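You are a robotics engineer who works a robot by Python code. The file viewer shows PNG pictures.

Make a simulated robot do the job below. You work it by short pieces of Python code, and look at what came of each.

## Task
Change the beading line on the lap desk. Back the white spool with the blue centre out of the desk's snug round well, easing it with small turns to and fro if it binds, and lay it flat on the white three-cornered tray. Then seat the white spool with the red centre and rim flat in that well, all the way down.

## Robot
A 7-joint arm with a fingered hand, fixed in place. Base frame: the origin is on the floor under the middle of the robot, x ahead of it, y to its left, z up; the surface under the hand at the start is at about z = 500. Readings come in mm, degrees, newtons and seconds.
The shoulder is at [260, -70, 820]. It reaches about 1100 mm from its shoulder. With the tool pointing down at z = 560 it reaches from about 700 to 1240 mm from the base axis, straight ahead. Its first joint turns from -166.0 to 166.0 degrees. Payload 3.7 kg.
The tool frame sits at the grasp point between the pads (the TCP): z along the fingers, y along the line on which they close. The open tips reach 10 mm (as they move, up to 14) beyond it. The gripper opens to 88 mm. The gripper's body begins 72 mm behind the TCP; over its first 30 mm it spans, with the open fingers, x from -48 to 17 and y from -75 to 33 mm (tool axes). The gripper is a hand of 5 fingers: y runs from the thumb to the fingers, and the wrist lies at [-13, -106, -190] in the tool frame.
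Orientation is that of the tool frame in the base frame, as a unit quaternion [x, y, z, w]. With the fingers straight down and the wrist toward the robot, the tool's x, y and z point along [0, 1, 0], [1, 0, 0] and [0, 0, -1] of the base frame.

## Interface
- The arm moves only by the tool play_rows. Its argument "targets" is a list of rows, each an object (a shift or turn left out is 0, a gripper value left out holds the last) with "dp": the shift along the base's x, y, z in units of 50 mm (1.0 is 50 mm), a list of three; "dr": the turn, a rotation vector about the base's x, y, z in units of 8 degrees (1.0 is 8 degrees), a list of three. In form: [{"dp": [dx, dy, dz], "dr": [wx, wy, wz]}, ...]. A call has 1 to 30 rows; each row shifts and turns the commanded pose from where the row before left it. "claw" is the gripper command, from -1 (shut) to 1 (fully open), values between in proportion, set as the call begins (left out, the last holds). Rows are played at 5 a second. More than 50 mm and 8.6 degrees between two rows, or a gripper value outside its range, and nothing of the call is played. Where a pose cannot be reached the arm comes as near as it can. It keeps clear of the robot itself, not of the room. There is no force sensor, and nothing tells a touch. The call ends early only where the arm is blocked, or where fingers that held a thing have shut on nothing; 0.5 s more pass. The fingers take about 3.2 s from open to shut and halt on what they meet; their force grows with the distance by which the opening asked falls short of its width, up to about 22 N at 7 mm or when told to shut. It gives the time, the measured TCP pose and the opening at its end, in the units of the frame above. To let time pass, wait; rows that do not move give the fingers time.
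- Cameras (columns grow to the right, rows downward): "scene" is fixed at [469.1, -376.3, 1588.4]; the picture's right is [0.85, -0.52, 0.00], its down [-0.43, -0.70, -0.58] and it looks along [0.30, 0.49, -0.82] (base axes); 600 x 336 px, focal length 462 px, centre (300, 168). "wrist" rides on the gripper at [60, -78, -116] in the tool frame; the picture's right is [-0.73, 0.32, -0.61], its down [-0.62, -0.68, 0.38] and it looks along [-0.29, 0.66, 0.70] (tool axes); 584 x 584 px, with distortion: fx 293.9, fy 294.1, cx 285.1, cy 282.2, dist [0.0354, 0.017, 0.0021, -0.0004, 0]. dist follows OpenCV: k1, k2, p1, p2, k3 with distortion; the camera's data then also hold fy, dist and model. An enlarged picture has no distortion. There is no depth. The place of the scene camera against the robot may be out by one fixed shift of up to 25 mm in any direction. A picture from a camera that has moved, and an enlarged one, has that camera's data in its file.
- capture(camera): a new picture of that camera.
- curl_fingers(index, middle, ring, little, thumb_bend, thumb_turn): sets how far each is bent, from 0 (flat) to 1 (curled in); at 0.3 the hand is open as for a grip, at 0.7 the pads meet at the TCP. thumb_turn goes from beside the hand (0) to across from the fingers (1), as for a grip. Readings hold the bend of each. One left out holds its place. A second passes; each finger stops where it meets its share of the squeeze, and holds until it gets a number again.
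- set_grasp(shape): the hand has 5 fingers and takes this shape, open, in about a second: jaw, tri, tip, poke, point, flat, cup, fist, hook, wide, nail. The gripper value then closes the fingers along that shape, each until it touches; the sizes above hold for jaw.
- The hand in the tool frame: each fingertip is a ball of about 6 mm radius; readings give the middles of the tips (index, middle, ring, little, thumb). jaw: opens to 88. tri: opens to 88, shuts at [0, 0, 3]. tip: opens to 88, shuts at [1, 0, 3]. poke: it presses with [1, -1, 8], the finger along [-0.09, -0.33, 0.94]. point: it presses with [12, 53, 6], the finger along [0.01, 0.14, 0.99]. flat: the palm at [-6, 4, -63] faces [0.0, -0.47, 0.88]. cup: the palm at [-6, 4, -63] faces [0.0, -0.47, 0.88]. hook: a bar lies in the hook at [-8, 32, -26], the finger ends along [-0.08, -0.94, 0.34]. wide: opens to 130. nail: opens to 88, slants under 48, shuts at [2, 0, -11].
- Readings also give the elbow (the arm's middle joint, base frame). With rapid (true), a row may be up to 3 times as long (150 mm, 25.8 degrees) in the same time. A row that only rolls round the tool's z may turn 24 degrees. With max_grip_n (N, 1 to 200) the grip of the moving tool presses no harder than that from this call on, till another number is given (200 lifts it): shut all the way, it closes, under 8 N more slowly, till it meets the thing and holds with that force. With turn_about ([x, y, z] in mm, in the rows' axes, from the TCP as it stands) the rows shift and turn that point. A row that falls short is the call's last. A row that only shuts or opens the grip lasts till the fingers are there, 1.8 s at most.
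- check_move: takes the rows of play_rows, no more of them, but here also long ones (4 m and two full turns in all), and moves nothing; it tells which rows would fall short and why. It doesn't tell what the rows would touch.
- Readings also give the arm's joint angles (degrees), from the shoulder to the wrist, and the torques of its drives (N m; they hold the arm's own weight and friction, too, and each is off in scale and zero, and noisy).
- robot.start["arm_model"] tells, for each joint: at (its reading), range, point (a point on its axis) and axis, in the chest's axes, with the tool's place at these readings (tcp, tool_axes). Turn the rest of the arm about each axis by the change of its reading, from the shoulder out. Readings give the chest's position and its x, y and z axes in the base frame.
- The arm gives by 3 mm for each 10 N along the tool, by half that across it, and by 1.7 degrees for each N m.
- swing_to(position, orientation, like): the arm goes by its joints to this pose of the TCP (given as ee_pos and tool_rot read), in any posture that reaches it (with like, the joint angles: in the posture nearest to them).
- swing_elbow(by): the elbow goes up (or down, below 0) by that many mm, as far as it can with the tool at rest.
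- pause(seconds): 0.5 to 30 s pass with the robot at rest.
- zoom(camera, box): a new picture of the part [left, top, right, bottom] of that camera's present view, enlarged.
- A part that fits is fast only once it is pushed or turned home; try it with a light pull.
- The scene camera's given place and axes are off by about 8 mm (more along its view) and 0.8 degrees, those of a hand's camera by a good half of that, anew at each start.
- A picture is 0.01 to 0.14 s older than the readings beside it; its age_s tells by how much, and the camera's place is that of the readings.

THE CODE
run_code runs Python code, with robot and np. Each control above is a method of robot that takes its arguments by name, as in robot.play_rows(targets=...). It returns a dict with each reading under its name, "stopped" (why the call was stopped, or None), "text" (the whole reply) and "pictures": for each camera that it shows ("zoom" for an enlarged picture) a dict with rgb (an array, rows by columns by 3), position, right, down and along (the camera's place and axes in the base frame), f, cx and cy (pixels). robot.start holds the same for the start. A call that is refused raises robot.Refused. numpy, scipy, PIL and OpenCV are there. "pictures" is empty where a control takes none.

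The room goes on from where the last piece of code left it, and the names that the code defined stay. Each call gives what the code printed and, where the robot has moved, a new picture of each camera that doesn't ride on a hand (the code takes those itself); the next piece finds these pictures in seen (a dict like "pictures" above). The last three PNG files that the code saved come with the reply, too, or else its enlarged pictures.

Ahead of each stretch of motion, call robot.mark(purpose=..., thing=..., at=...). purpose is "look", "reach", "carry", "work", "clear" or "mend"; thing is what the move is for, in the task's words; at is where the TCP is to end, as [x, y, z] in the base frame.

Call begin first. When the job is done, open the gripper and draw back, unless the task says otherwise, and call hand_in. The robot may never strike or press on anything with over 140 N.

Request:
begin()

```text
The code runs in /workdir/runs/start0.
time: 0.0
ee_pos: [520.9, 367.0, 1004.4]
tool_rot: [0.707, 0.707, 0.0, 0.0]
gripper_width: 87.8
shape: jaw
bend: [0.3, 0.3, 0.3, 0.3, 0.3, 0.97]
fingertips: [[5.2, 49.0, 2.3], [-8.5, 50.3, 3.2], [-23.3, 50.1, 0.1], [-36.1, 48.3, -15.9], [0.2, -50.6, 1.1]]
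joint angles: [-69.5, 0.4, 0.4, 108.1, -39.3, 63.3, 85.6]
joint torques: [-0.71, -10.93, 0.95, -12.62, -0.57, -0.19, -0.11]
elbow: [278.6, -29.0, 1285.7]
chest position: [260.1, -0.5, 819.5]
chest axes: [[1.0, -0.0002, -0.0008], [0.0002, 1.0, -0.0002], [0.0008, 0.0002, 1.0]]
at 0 s; pictures: scene
```

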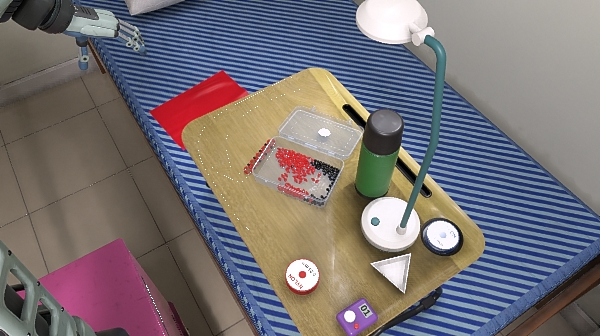

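```python
print(robot.start.keys())
for k,v in robot.start.items():
    if k not in ('pictures','text'): print(k,v)
p=robot.start['pictures']['scene']
print({k:v for k,v in p.items() if k!='rgb'})
from PIL import Image
z1=robot.zoom(camera='scene',box=[400,200,490,270])
z2=robot.zoom(camera='scene',box=[260,240,350,310])
z3=robot.zoom(camera='scene',box=[340,180,500,320])
for z in (z1,z2,z3): print({k:(v if k!='rgb' else v.shape) for k,v in z['pictures']['zoom'].items()})
```

```text
dict_keys(['stopped', 'text', 'time', 'ee_pos', 'tool_rot', 'gripper_width', 'shape', 'bend', 'fingertips', 'joint angles', 'joint torques', 'elbow', 'chest position', 'chest axes', 'pictures', 'arm_model'])
stopped None
time 0.0
ee_pos [520.9, 367.0, 1004.4]
tool_rot [0.707, 0.707, 0.0, 0.0]
gripper_width 87.8
shape jaw
bend [0.3, 0.3, 0.3, 0.3, 0.3, 0.97]
fingertips [[5.2, 49.0, 2.3], [-8.5, 50.3, 3.2], [-23.3, 50.1, 0.1], [-36.1, 48.3, -15.9], [0.2, -50.6, 1.1]]
joint angles [-69.5, 0.4, 0.4, 108.1, -39.3, 63.3, 85.6]
joint torques [-0.71, -10.93, 0.95, -12.62, -0.57, -0.19, -0.11]
elbow [278.6, -29.0, 1285.7]
chest position [260.1, -0.5, 819.5]
chest axes [[1.0, -0.0002, -0.0008], [0.0002, 1.0, -0.0002], [0.0008, 0.0002, 1.0]]
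arm_model {'at': [-69.49, 0.42, 0.4, 108.12, -39.27, 63.26, 85.59], 'range': [[-164.0, 164.0], [-84.0, 118.0], [-147.0, 147.0], [2.0, 147.0], [-164.0, 164.0], [-115.0, 115.0], [-172.0, 172.0]], 'point': [[-0.5, -70.1, -159.5], [-0.7, -70.2, 0.5], [-0.4, -69.2, 140.5], [14.5, -27.8, 466.6], [62.2, 102.6, 464.3], [154.0, 353.0, 375.0], [196.1, 353.0, 319.1]], 'axis': [[0.0008, 0.0002, -1.0], [-0.9366, 0.3503, -0.0007], [0.0018, 0.0067, 1.0], [-0.9391, 0.3437, -0.0006], [0.3261, 0.8904, -0.3176], [-0.7958, 0.0772, -0.6007], [0.6025, 0.0, -0.7981]], 'slides': [False, False, False, False, False, False, False], 'tcp': [260.0, 365.6, 185.3], 'tool_axes': [[0.0002, 1.0, 0.0002], [1.0, -0.0002, 0.0008], [0.0008, 0.0002, -1.0]]}
{'position': array([ 469.1, -376.3, 1588.4]), 'right': array([ 0.8515, -0.5243,  0.    ]), 'down': array([-0.4286, -0.6962, -0.5759]), 'along': array([ 0.3019,  0.4904, -0.8176]), 'f': 461.6, 'cx': 300.0, 'cy': 168.0, 'age_s': 0.097}
{'position': array([ 469.1, -376.3, 1588.4]), 'right': array([ 0.8515, -0.5243,  0.    ]), 'down': array([-0.4286, -0.6962, -0.5759]), 'along': array([ 0.3019,  0.4904, -0.8176]), 'f': 2215.6, 'cx': -396.0, 'cy': -153.6, 'age_s': 0.097, 'rgb': (336, 600, 3)}
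{'position': array([ 469.1, -376.3, 1588.4]), 'right': array([ 0.8515, -0.5243,  0.    ]), 'down': array([-0.4286, -0.6962, -0.5759]), 'along': array([ 0.3019,  0.4904, -0.8176]), 'f': 2215.6, 'cx': 276.0, 'cy': -345.6, 'age_s': 0.097, 'rgb': (336, 600, 3)}
{'position': array([ 469.1, -376.3, 1588.4]), 'right': array([ 0.8515, -0.5243,  0.    ]), 'down': array([-0.4286, -0.6962, -0.5759]), 'along': array([ 0.3019,  0.4904, -0.8176]), 'f': 1107.8, 'cx': 12.0, 'cy': -28.8, 'age_s': 0.097, 'rgb': (336, 600, 3)}
at 0 s; pictures: 002_zoom.png, 003_zoom.png, 004_zoom.png
```

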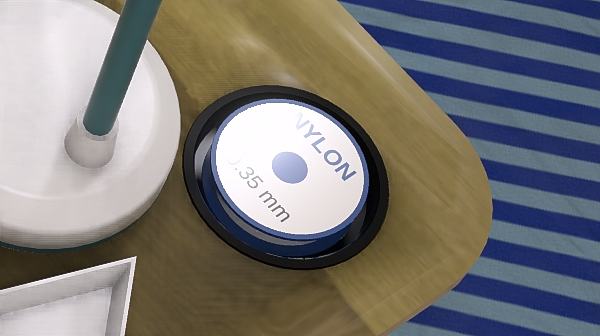

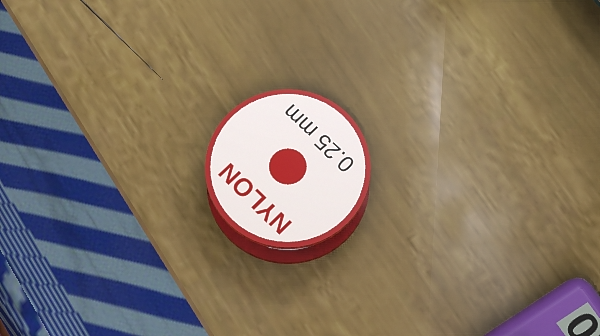

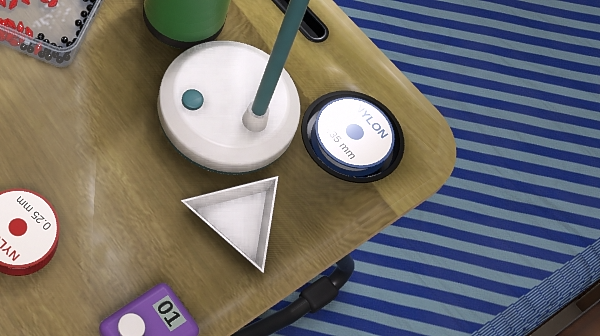

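```python
w0=robot.capture(camera='wrist')['pictures']['wrist']
print({k:(v if k!='rgb' else v.shape) for k,v in w0.items()})
Image.fromarray(w0['rgb']).resize((1168,1168),Image.LANCZOS).save('w0.png')
s0=robot.capture(camera='scene')['pictures']['scene']
Image.fromarray(s0['rgb']).resize((1800,1008),Image.LANCZOS).save('s0.png')
```

```text
{'position': array([ 444. ,  425. , 1119.2]), 'right': array([ 0.3232, -0.7254,  0.6077]), 'down': array([-0.6815, -0.6239, -0.3823]), 'along': array([ 0.6564, -0.2907, -0.6961]), 'f': 293.9, 'cx': 285.1, 'cy': 282.2, 'fy': 294.1, 'dist': array([ 0.0354,  0.017 ,  0.0021, -0.0004,  0.    ]), 'model': 'radial', 'age_s': 0.047, 'rgb': (584, 584, 3)}
at 0 s; pictures: w0.png, s0.png
```

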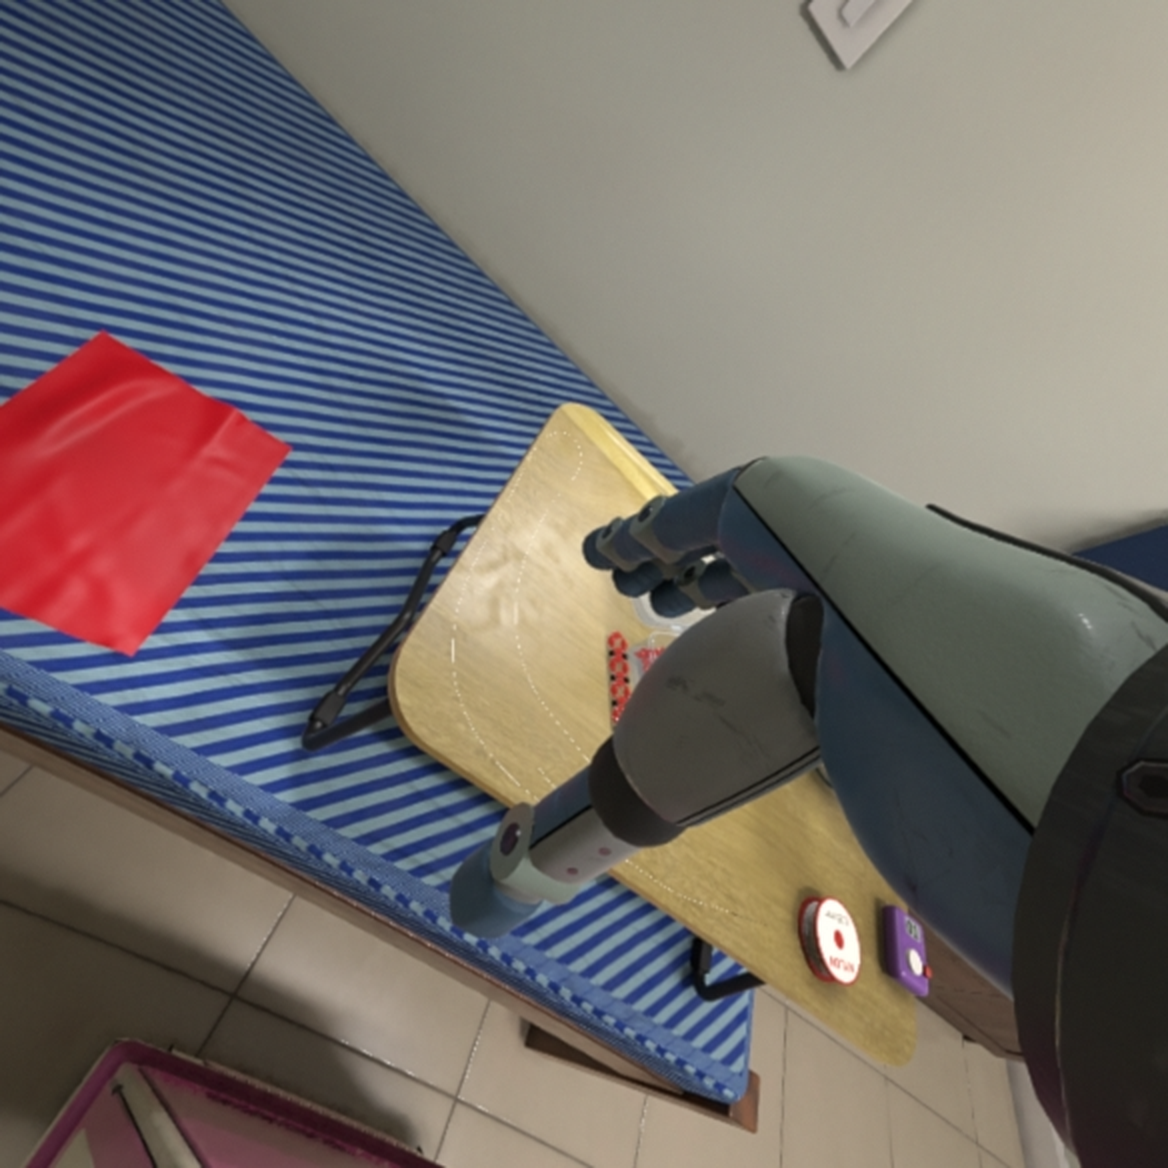

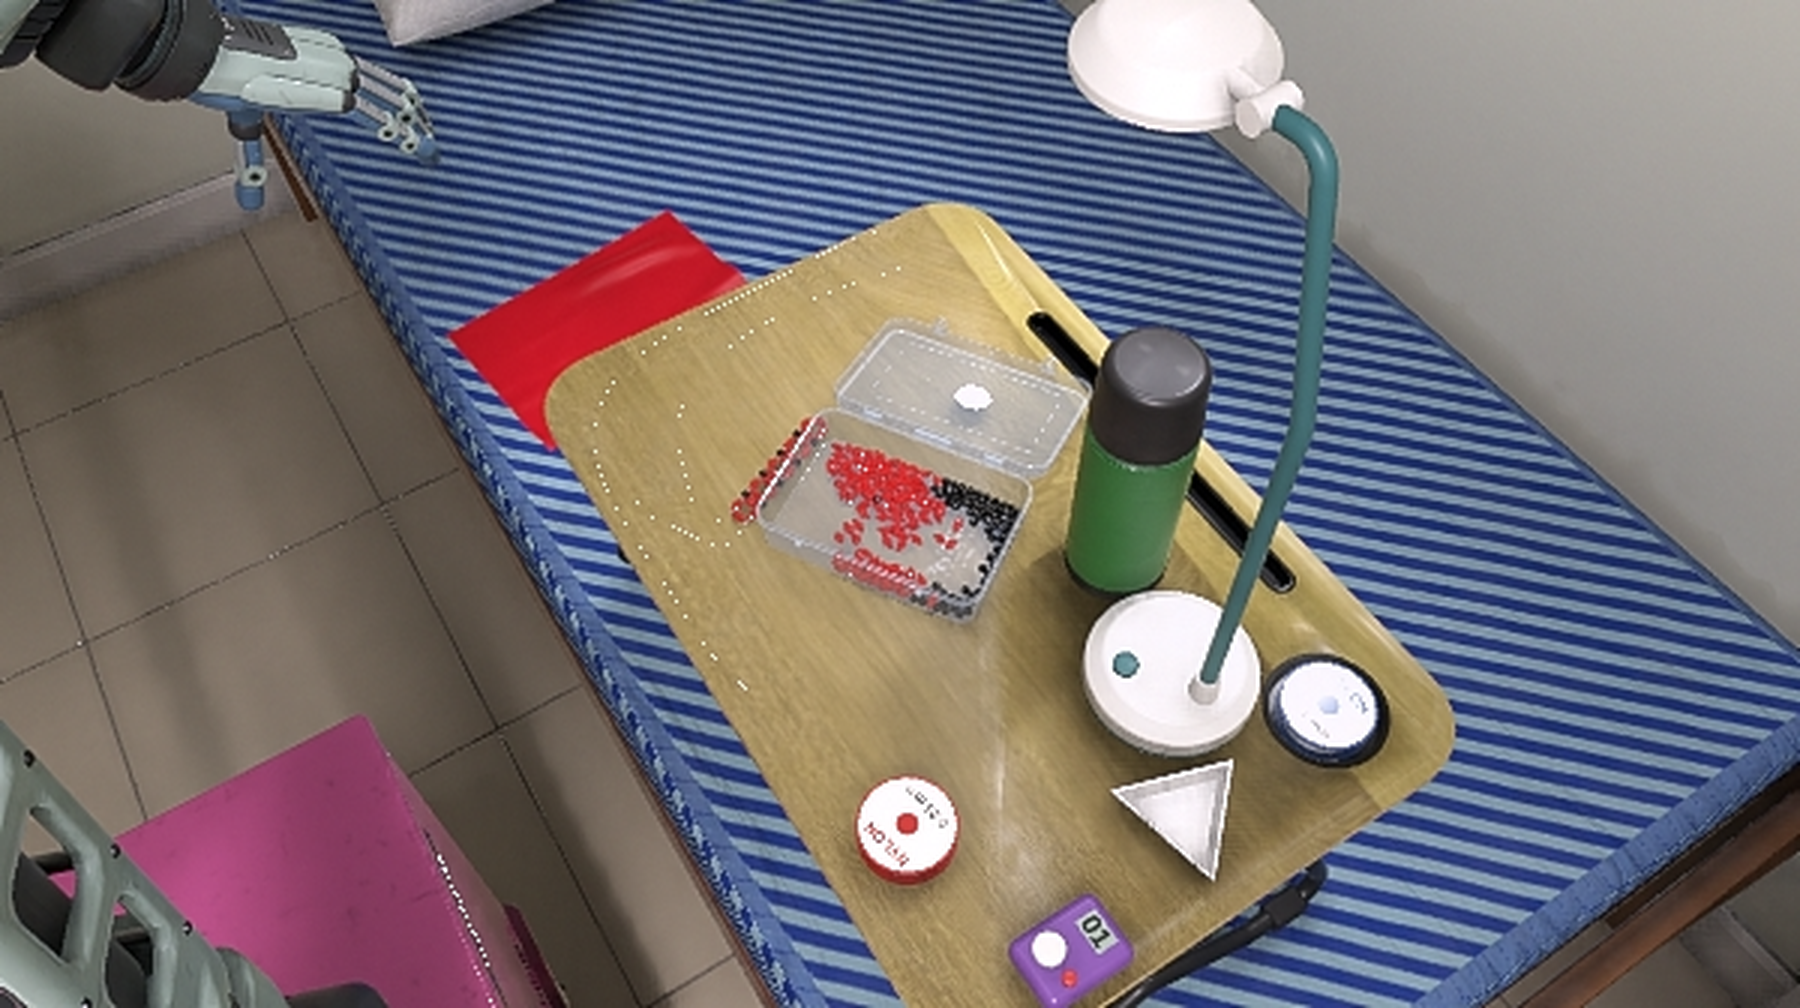

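```python
import cv2
from scipy.spatial.transform import Rotation as R
np.set_printoptions(precision=2,suppress=True,linewidth=160)
def ray(p,u,v):
    fy=p.get('fy',p['f'])
    if 'dist' in p and p['dist'] is not None:
        K=np.array([[p['f'],0,p['cx']],[0,fy,p['cy']],[0,0,1]])
        x,y=cv2.undistortPoints(np.array([[[u,v]]],float),K,np.array(p['dist']))[0,0]
    else:
        x,y=(u-p['cx'])/p['f'],(v-p['cy'])/fy
    d=np.array(p['along'])+x*np.array(p['right'])+y*np.array(p['down'])
    return np.array(p['position'],float),d/np.linalg.norm(d)
def onz(p,u,v,z):
    o,d=ray(p,u,v); return o+d*(z-o[2])/d[2]
def proj(p,P):
    P=np.atleast_2d(np.array(P,float))-p['position']
    x=P@p['right'];y=P@p['down'];z=P@p['along']
    x=x/z;y=y/z
    fy=p.get('fy',p['f'])
    if 'dist' in p and p['dist'] is not None:
        k1,k2,p1,p2,k3=p['dist'];r2=x*x+y*y
        g=1+k1*r2+k2*r2**2+k3*r2**3
        x,y=x*g+2*p1*x*y+p2*(r2+2*x*x),y*g+p1*(r2+2*y*y)+2*p2*x*y
    return np.stack([p['f']*x+p['cx'],fy*y+p['cy']],1)
def tri(rs):
    A=np.zeros((3,3));b=np.zeros(3)
    for o,d in rs:
        M=np.eye(3)-np.outer(d,d);A+=M;b+=M@o
    X=np.linalg.solve(A,b)
    return X,[np.linalg.norm(np.cross(X-o,d)) for o,d in rs]
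def zoom(cam,box): return robot.zoom(camera=cam,box=box)['pictures']['zoom']
zw=zoom('wrist',[380,425,480,525])
print({k:(v if k!='rgb' else v.shape) for k,v in zw.items()})
zs=zoom('scene',[260,246,420,336])
zh=zoom('scene',[40,0,200,90])
print(tri([ray(s0,302.3,274.6),ray(w0,420,470)]))
```

```text
{'position': array([ 444. ,  425. , 1119.2]), 'right': array([ 0.32, -0.73,  0.61]), 'down': array([-0.68, -0.62, -0.38]), 'along': array([ 0.66, -0.29, -0.7 ]), 'f': 1758.6, 'cx': -547.8, 'cy': -819.3, 'age_s': 0.047, 'rgb': (584, 584, 3)}
(array([643.92, -97.02, 774.55]), [np.float64(2.534722671284241), np.float64(2.5347226712842583)])
at 0 s; pictures: 007_zoom.png, 008_zoom.png, 009_zoom.png
```

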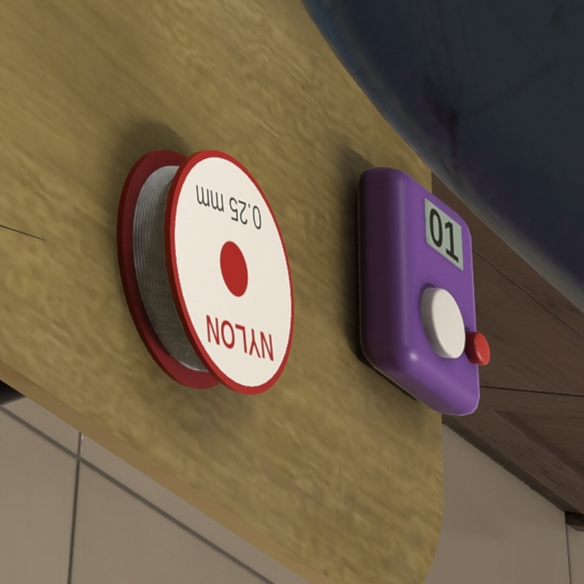

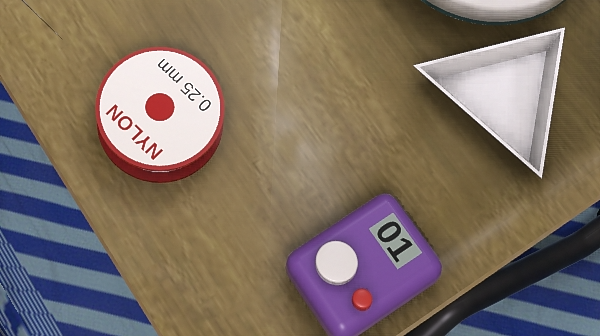

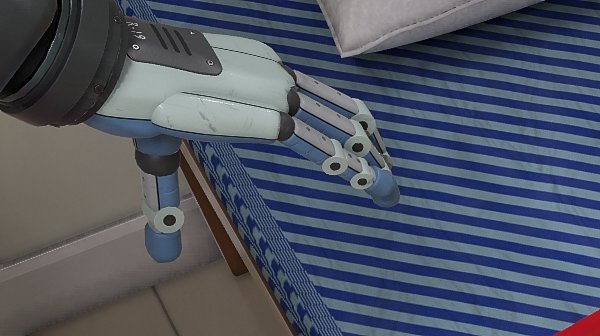

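```python
Z1=z1['pictures']['zoom'];Z2=z2['pictures']['zoom'];Z3=z3['pictures']['zoom']
print('red c',tri([ray(Z2,287.5,166),ray(zw,234,269)]))
print('timer white',tri([ray(zs,336,262),ray(zw,447,321)]))
print('timer red',tri([ray(zs,362,298),ray(zw,481,348)]))
# hand fingertips in scene
def T(st): return np.array(st['ee_pos'],float),R.from_quat(st['tool_rot']).as_matrix()
p0,R0=T(robot.start)
tips=p0+np.array(robot.start['fingertips'])@R0.T
print(proj(zh,tips))
zt=774
a=onz(Z2,205,166,zt);b=onz(Z2,371,170,zt);print('red D',np.linalg.norm(a-b))
for z in (750,760,770,780):
    c=onz(Z1,290,168,z);a=onz(Z1,211,160,z);b=onz(Z1,369,180,z);print(z,'blue',c,np.linalg.norm(a-b))
zd=752
print('well',onz(Z1,286,177,zd),np.linalg.norm(onz(Z1,183,165,zd)-onz(Z1,389,190,zd)))
print('tray',[onz(zs,*q,zd+15) for q in ((414,66),(565,28),(542,178))])
print('lamp base',onz(Z3,228,103,zd+20),np.linalg.norm(onz(Z3,157,105,zd+15)-onz(Z3,300,110,zd+15)),'stem',onz(Z3,254,122,zd+22))
print('thermos',onz(s0,372,186,zd))
print('desk corners',[onz(s0,*q,zd) for q in ((178,128),(319,63),(494,243))])
```

```text
red c (array([644.21, -96.8 , 773.63]), [np.float64(2.608724116219129), np.float64(2.6087241162188906)])
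timer white (array([ 673.6 , -206.51,  776.82]), [np.float64(2.6158308095306833), np.float64(2.615830809530427)])
timer red (array([ 673.86, -226.55,  776.79]), [np.float64(3.0057320217706245), np.float64(3.005732021770444)])
[[369.45 181.77]
 [381.98 197.7 ]
 [390.42 210.  ]
 [387.27 201.09]
 [177.58 257.  ]]
red D 64.1685231773058
750 blue [ 937.36 -165.11  750.  ] 65.31185793951823
760 blue [ 931.78 -167.63  760.  ] 64.53285200035411
770 blue [ 926.19 -170.15  770.  ] 63.753846061190096
780 blue [ 920.6  -172.66  780.  ] 62.974840122025896
well [ 932.  -167.9  752. ] 84.7987276028209
tray [array([ 769.93, -143.13,  767.  ]), array([ 848.78, -167.12,  767.  ]), array([ 788.21, -223.07,  767.  ])]
lamp base [853.23 -94.98 772.  ] 118.90336516152476 stem [ 859.55 -120.8   774.  ]
thermos [885.28   3.51 752.  ]
desk corners [array([593.29, 374.69, 752.  ]), array([998.33, 387.72, 752.  ]), array([1010.8 , -232.25,  752.  ])]
at 0 s; pictures: none, as the robot has not moved
```

```python
zb=zoom('scene',[405,214,481,258])
Image.fromarray(zb['rgb']).resize((1800,1008),Image.BICUBIC).save('zb.png')
g=(np.clip(zb['rgb']/255.,0,1)**0.5*255).astype(np.uint8)
Image.fromarray(g).resize((1800,1008),Image.BICUBIC).save('zb2.png')
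print(zb['f'],zb['cx'],zb['cy'])
im=cv2.resize(s0['rgb'],(1800,1008),interpolation=cv2.INTER_CUBIC).copy()
for z in range(774,1250,50):
    q=proj(s0,[859.5,-120.8,z])[0]*3
    cv2.circle(im,(int(q[0]),int(q[1])),4,(255,0,0),-1);cv2.putText(im,str(z),(int(q[0])+8,int(q[1])),0,0.6,(255,255,0),2)
    q=proj(s0,[885,3,z])[0]*3
    cv2.circle(im,(int(q[0]),int(q[1])),4,(255,0,255),-1)
Image.fromarray(im).save('ov.png')
```

```text
3524.8 -792.0 -351.3
at 0 s; pictures: zb.png, zb2.png, ov.png
```

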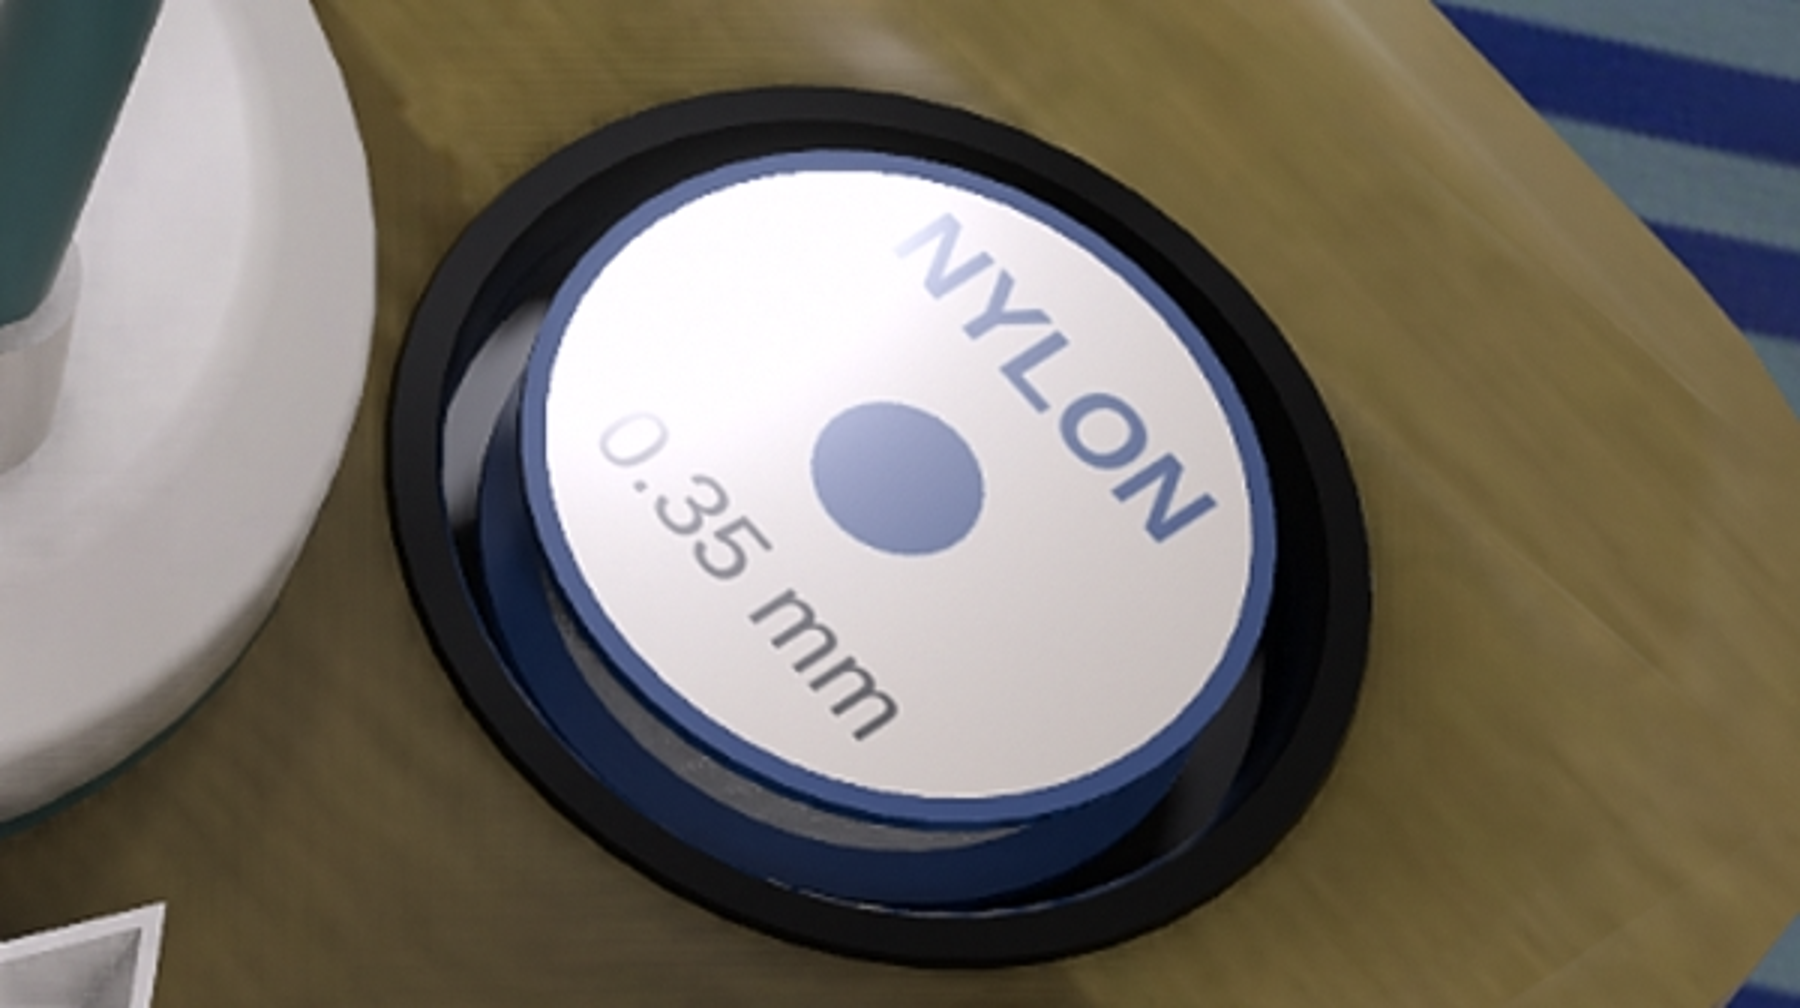

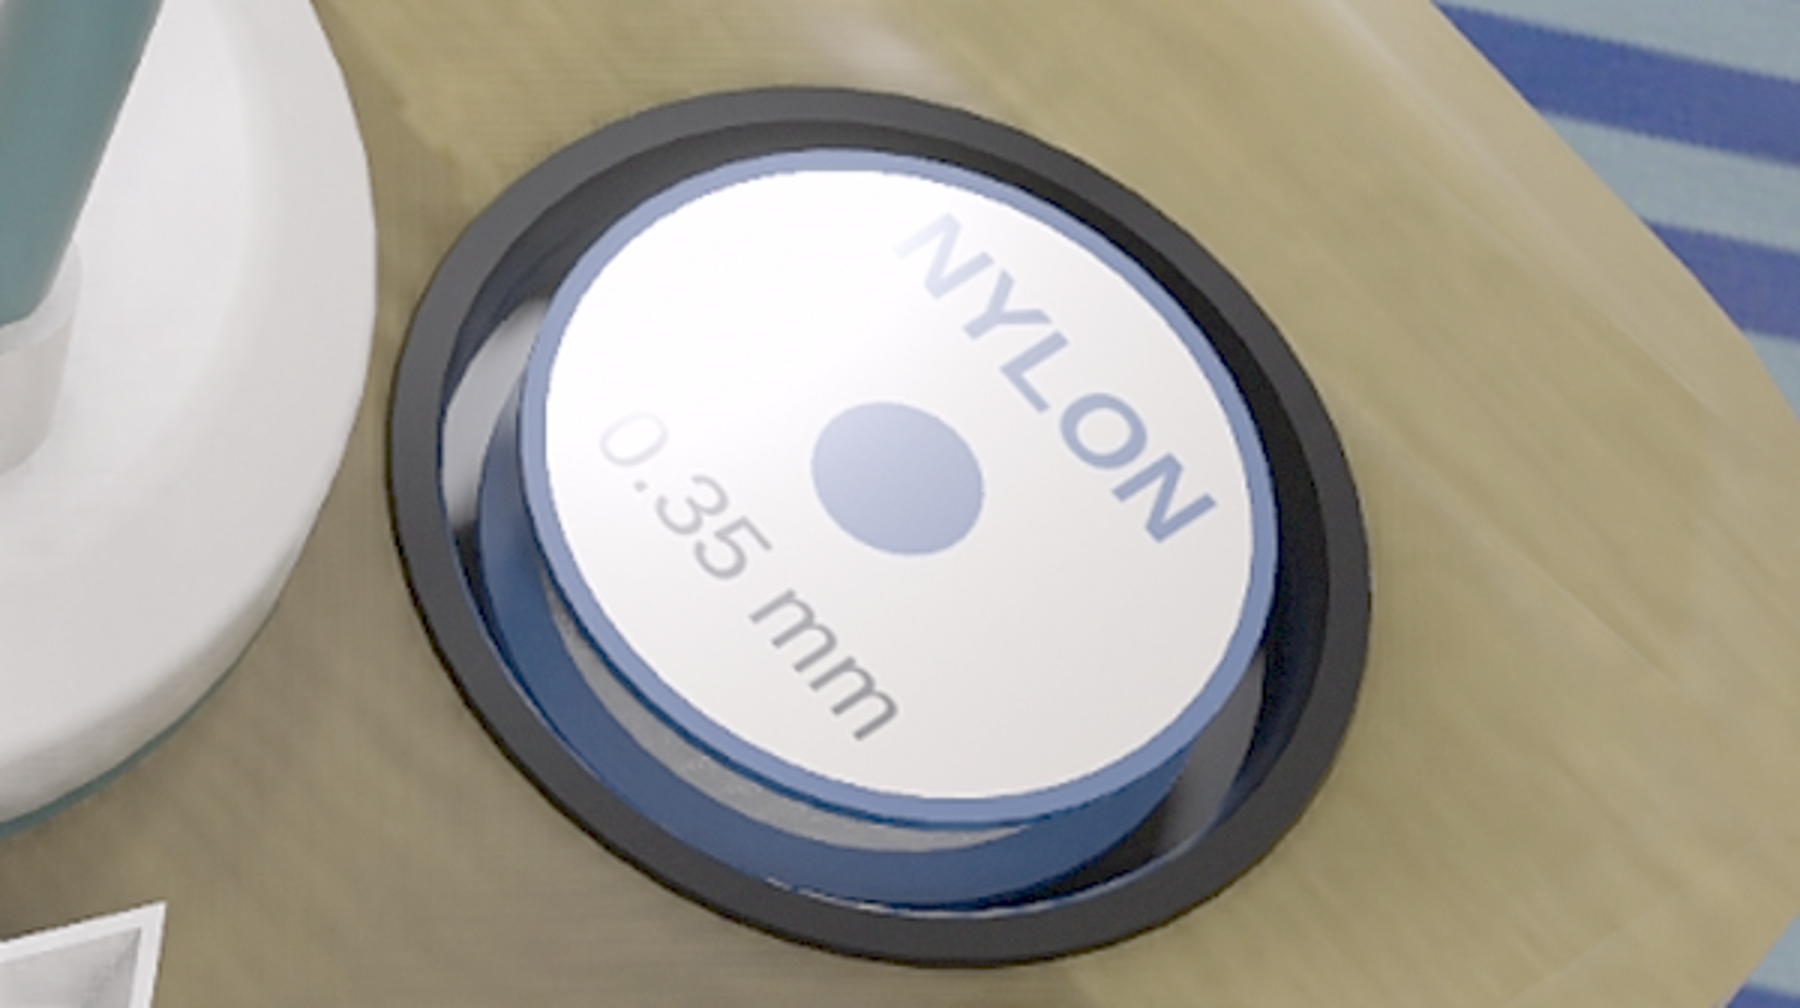

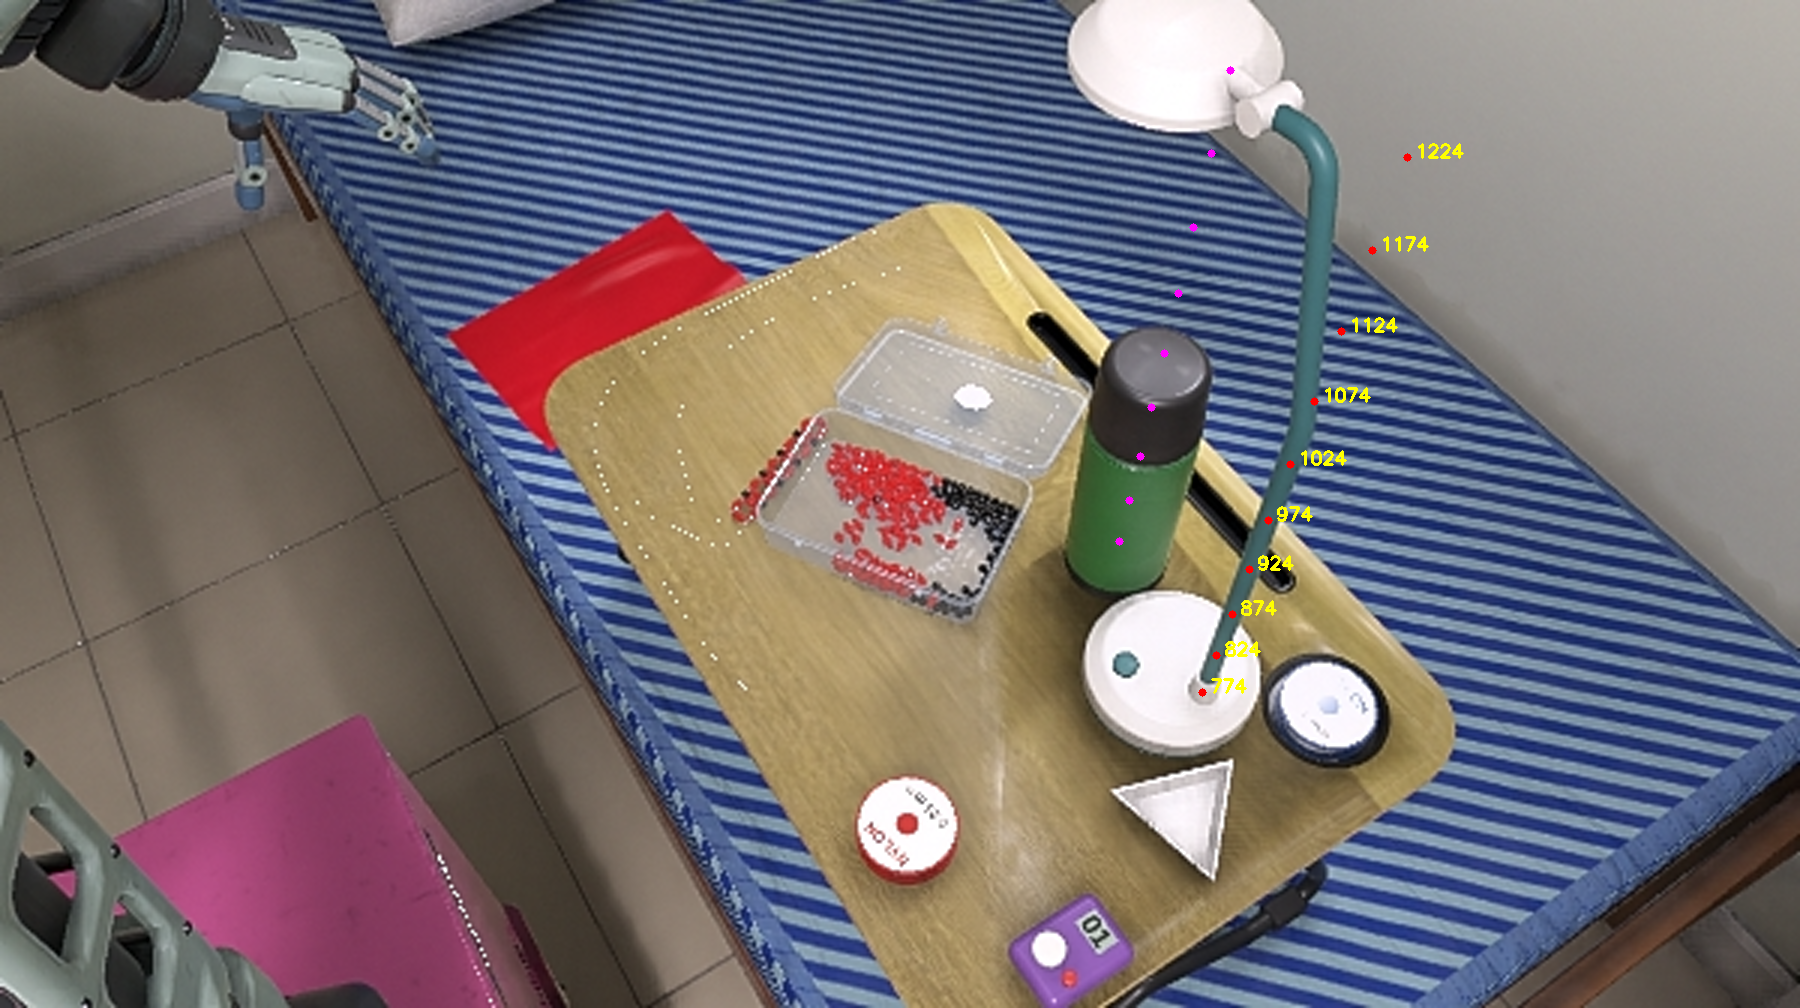

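```python
from scipy.optimize import least_squares
from scipy.ndimage import map_coordinates, gaussian_filter
def circ(c,r,n=180,a=None):
    if a is None: a=np.linspace(0,2*np.pi,n,endpoint=False)
    return np.array(c)+np.stack([r*np.cos(a),r*np.sin(a),0*a],1)
def draw(p,curves,name,sc=3,gamma=1.0,pts=None):
    im=((p['rgb']/255.)**gamma*255).astype(np.uint8)
    im=cv2.resize(im,None,fx=sc,fy=sc,interpolation=cv2.INTER_CUBIC).copy()
    cols=[(255,0,0),(0,255,0),(255,255,0),(0,255,255),(255,0,255),(255,128,0)]
    for i,c in enumerate(curves):
        for q in proj(p,c):
            if abs(q).max()<1e4: cv2.circle(im,(int(round(q[0]*sc-0.5)),int(round(q[1]*sc-0.5))),2,cols[i%6],-1)
    if pts is not None:
        for q in pts: cv2.circle(im,(int(round(q[0]*sc-0.5)),int(round(q[1]*sc-0.5))),2,(255,255,255),-1)
    Image.fromarray(im).save(name)
def edges(p,c,r,w=1.5,sign=0,a=None,chan=None,gamma=0.6,thr=3):
    # edge points (pixel-corner coords) near horizontal circle; sign +1: brighter outward
    if a is None: a=np.linspace(0,2*np.pi,120,endpoint=False)
    I=(p['rgb']/255.)**gamma*255
    I=I.mean(2) if chan is None else I@np.array(chan,float)
    I=gaussian_filter(I,0.7)
    out=[]
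    rs=np.linspace(r-w,r+w,61)
    for t in a:
        P=np.array(c)+np.stack([rs*np.cos(t),rs*np.sin(t),0*rs],1)
        q=proj(p,P)
        if q.min()<2 or q[:,0].max()>I.shape[1]-2 or q[:,1].max()>I.shape[0]-2: continue
        v=map_coordinates(I,[q[:,1]-0.5,q[:,0]-0.5],order=3)
        g=np.gradient(v)/np.linalg.norm(q[1]-q[0])
        g=np.abs(g) if sign==0 else g*sign
        k=g.argmax()
        if 1<k<59 and g[k]>thr: out.append(q[k])
    return np.array(out)
def fitc(p,E,z):
    P=np.array([onz(p,u,v,z) for u,v in E])[:,:2]
    x0=np.r_[P.mean(0),30]
    s=least_squares(lambda x:np.linalg.norm(P-x[:2],axis=1)-x[2],x0,loss='soft_l1',f_scale=0.1)
    return np.r_[s.x[:2],z],s.x[2],np.median(np.abs(s.fun)),len(P)
def autoc(p,c,r,w=1.5,**k):
    for i in range(3):
        E=edges(p,c,r,w=w if i==0 else min(w,1.0),**k); c,r,e,n=fitc(p,E,c[2])
    return c,r,e,n,E
c=onz(zb,898/3,478/3,766)
lab=autoc(zb,c,30,sign=-1,chan=[1,0,0]);print('label',lab[:4])
dot=autoc(zb,c,7.2,sign=1,chan=[1,0,0]);print('dot',dot[:4])
for z in (755,757,759):
    c2=onz(zb,880/3,527/3,z)
    ro=autoc(zb,c2,42,sign=1,chan=[1,0,0],w=2);print('ring out',ro[:4])
zr=zoom('scene',[265,254,341,298])
c=onz(Z2,287.5,166,774)
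labr=autoc(zr,c,30,sign=-1,chan=[0,1,0]);print('label r',labr[:4])
draw(zb,[circ(lab[0],32,60),circ(lab[0]-[0,0,16],32,60),circ(lab[0]-[0,0,9],42,60),circ(lab[0]-[0,0,9],38,60)],'a.png',gamma=0.5)
draw(zr,[circ(labr[0],32,60),circ(labr[0]-[0,0,18],32,60)],'b.png',gamma=0.6)
c=onz(zw,234,269,774)
labw=autoc(zw,c,30,sign=-1,chan=[0,1,0]);print('label w',labw[:4])
draw(zw,[circ(labw[0],32,60),circ(labw[0]-[0,0,18],32,60)],'c.png',sc=2,gamma=0.6)
```

```text
label (array([ 928.55, -168.93,  766.  ]), np.float64(30.061566034646358), np.float64(0.07027748827485958), 120)
dot (array([ 928.54, -168.93,  766.  ]), np.float64(7.341142307781097), np.float64(0.027766185442277713), 120)
ring out (array([ 930.67, -167.96,  755.  ]), np.float64(42.58737491430796), np.float64(0.14081500606064523), 120)
ring out (array([ 929.56, -168.46,  757.  ]), np.float64(42.486863140556466), np.float64(0.14253451243661885), 120)
ring out (array([ 928.46, -168.96,  759.  ]), np.float64(42.38461807622322), np.float64(0.1441936541893405), 120)
label r (array([646.82, -96.46, 774.  ]), np.float64(30.020313226338715), np.float64(0.04270501103526847), 120)
label w (array([641.21, -95.69, 774.  ]), np.float64(28.92417058883613), np.float64(0.05392459890433621), 120)
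at 0 s; pictures: a.png, b.png, c.png
```

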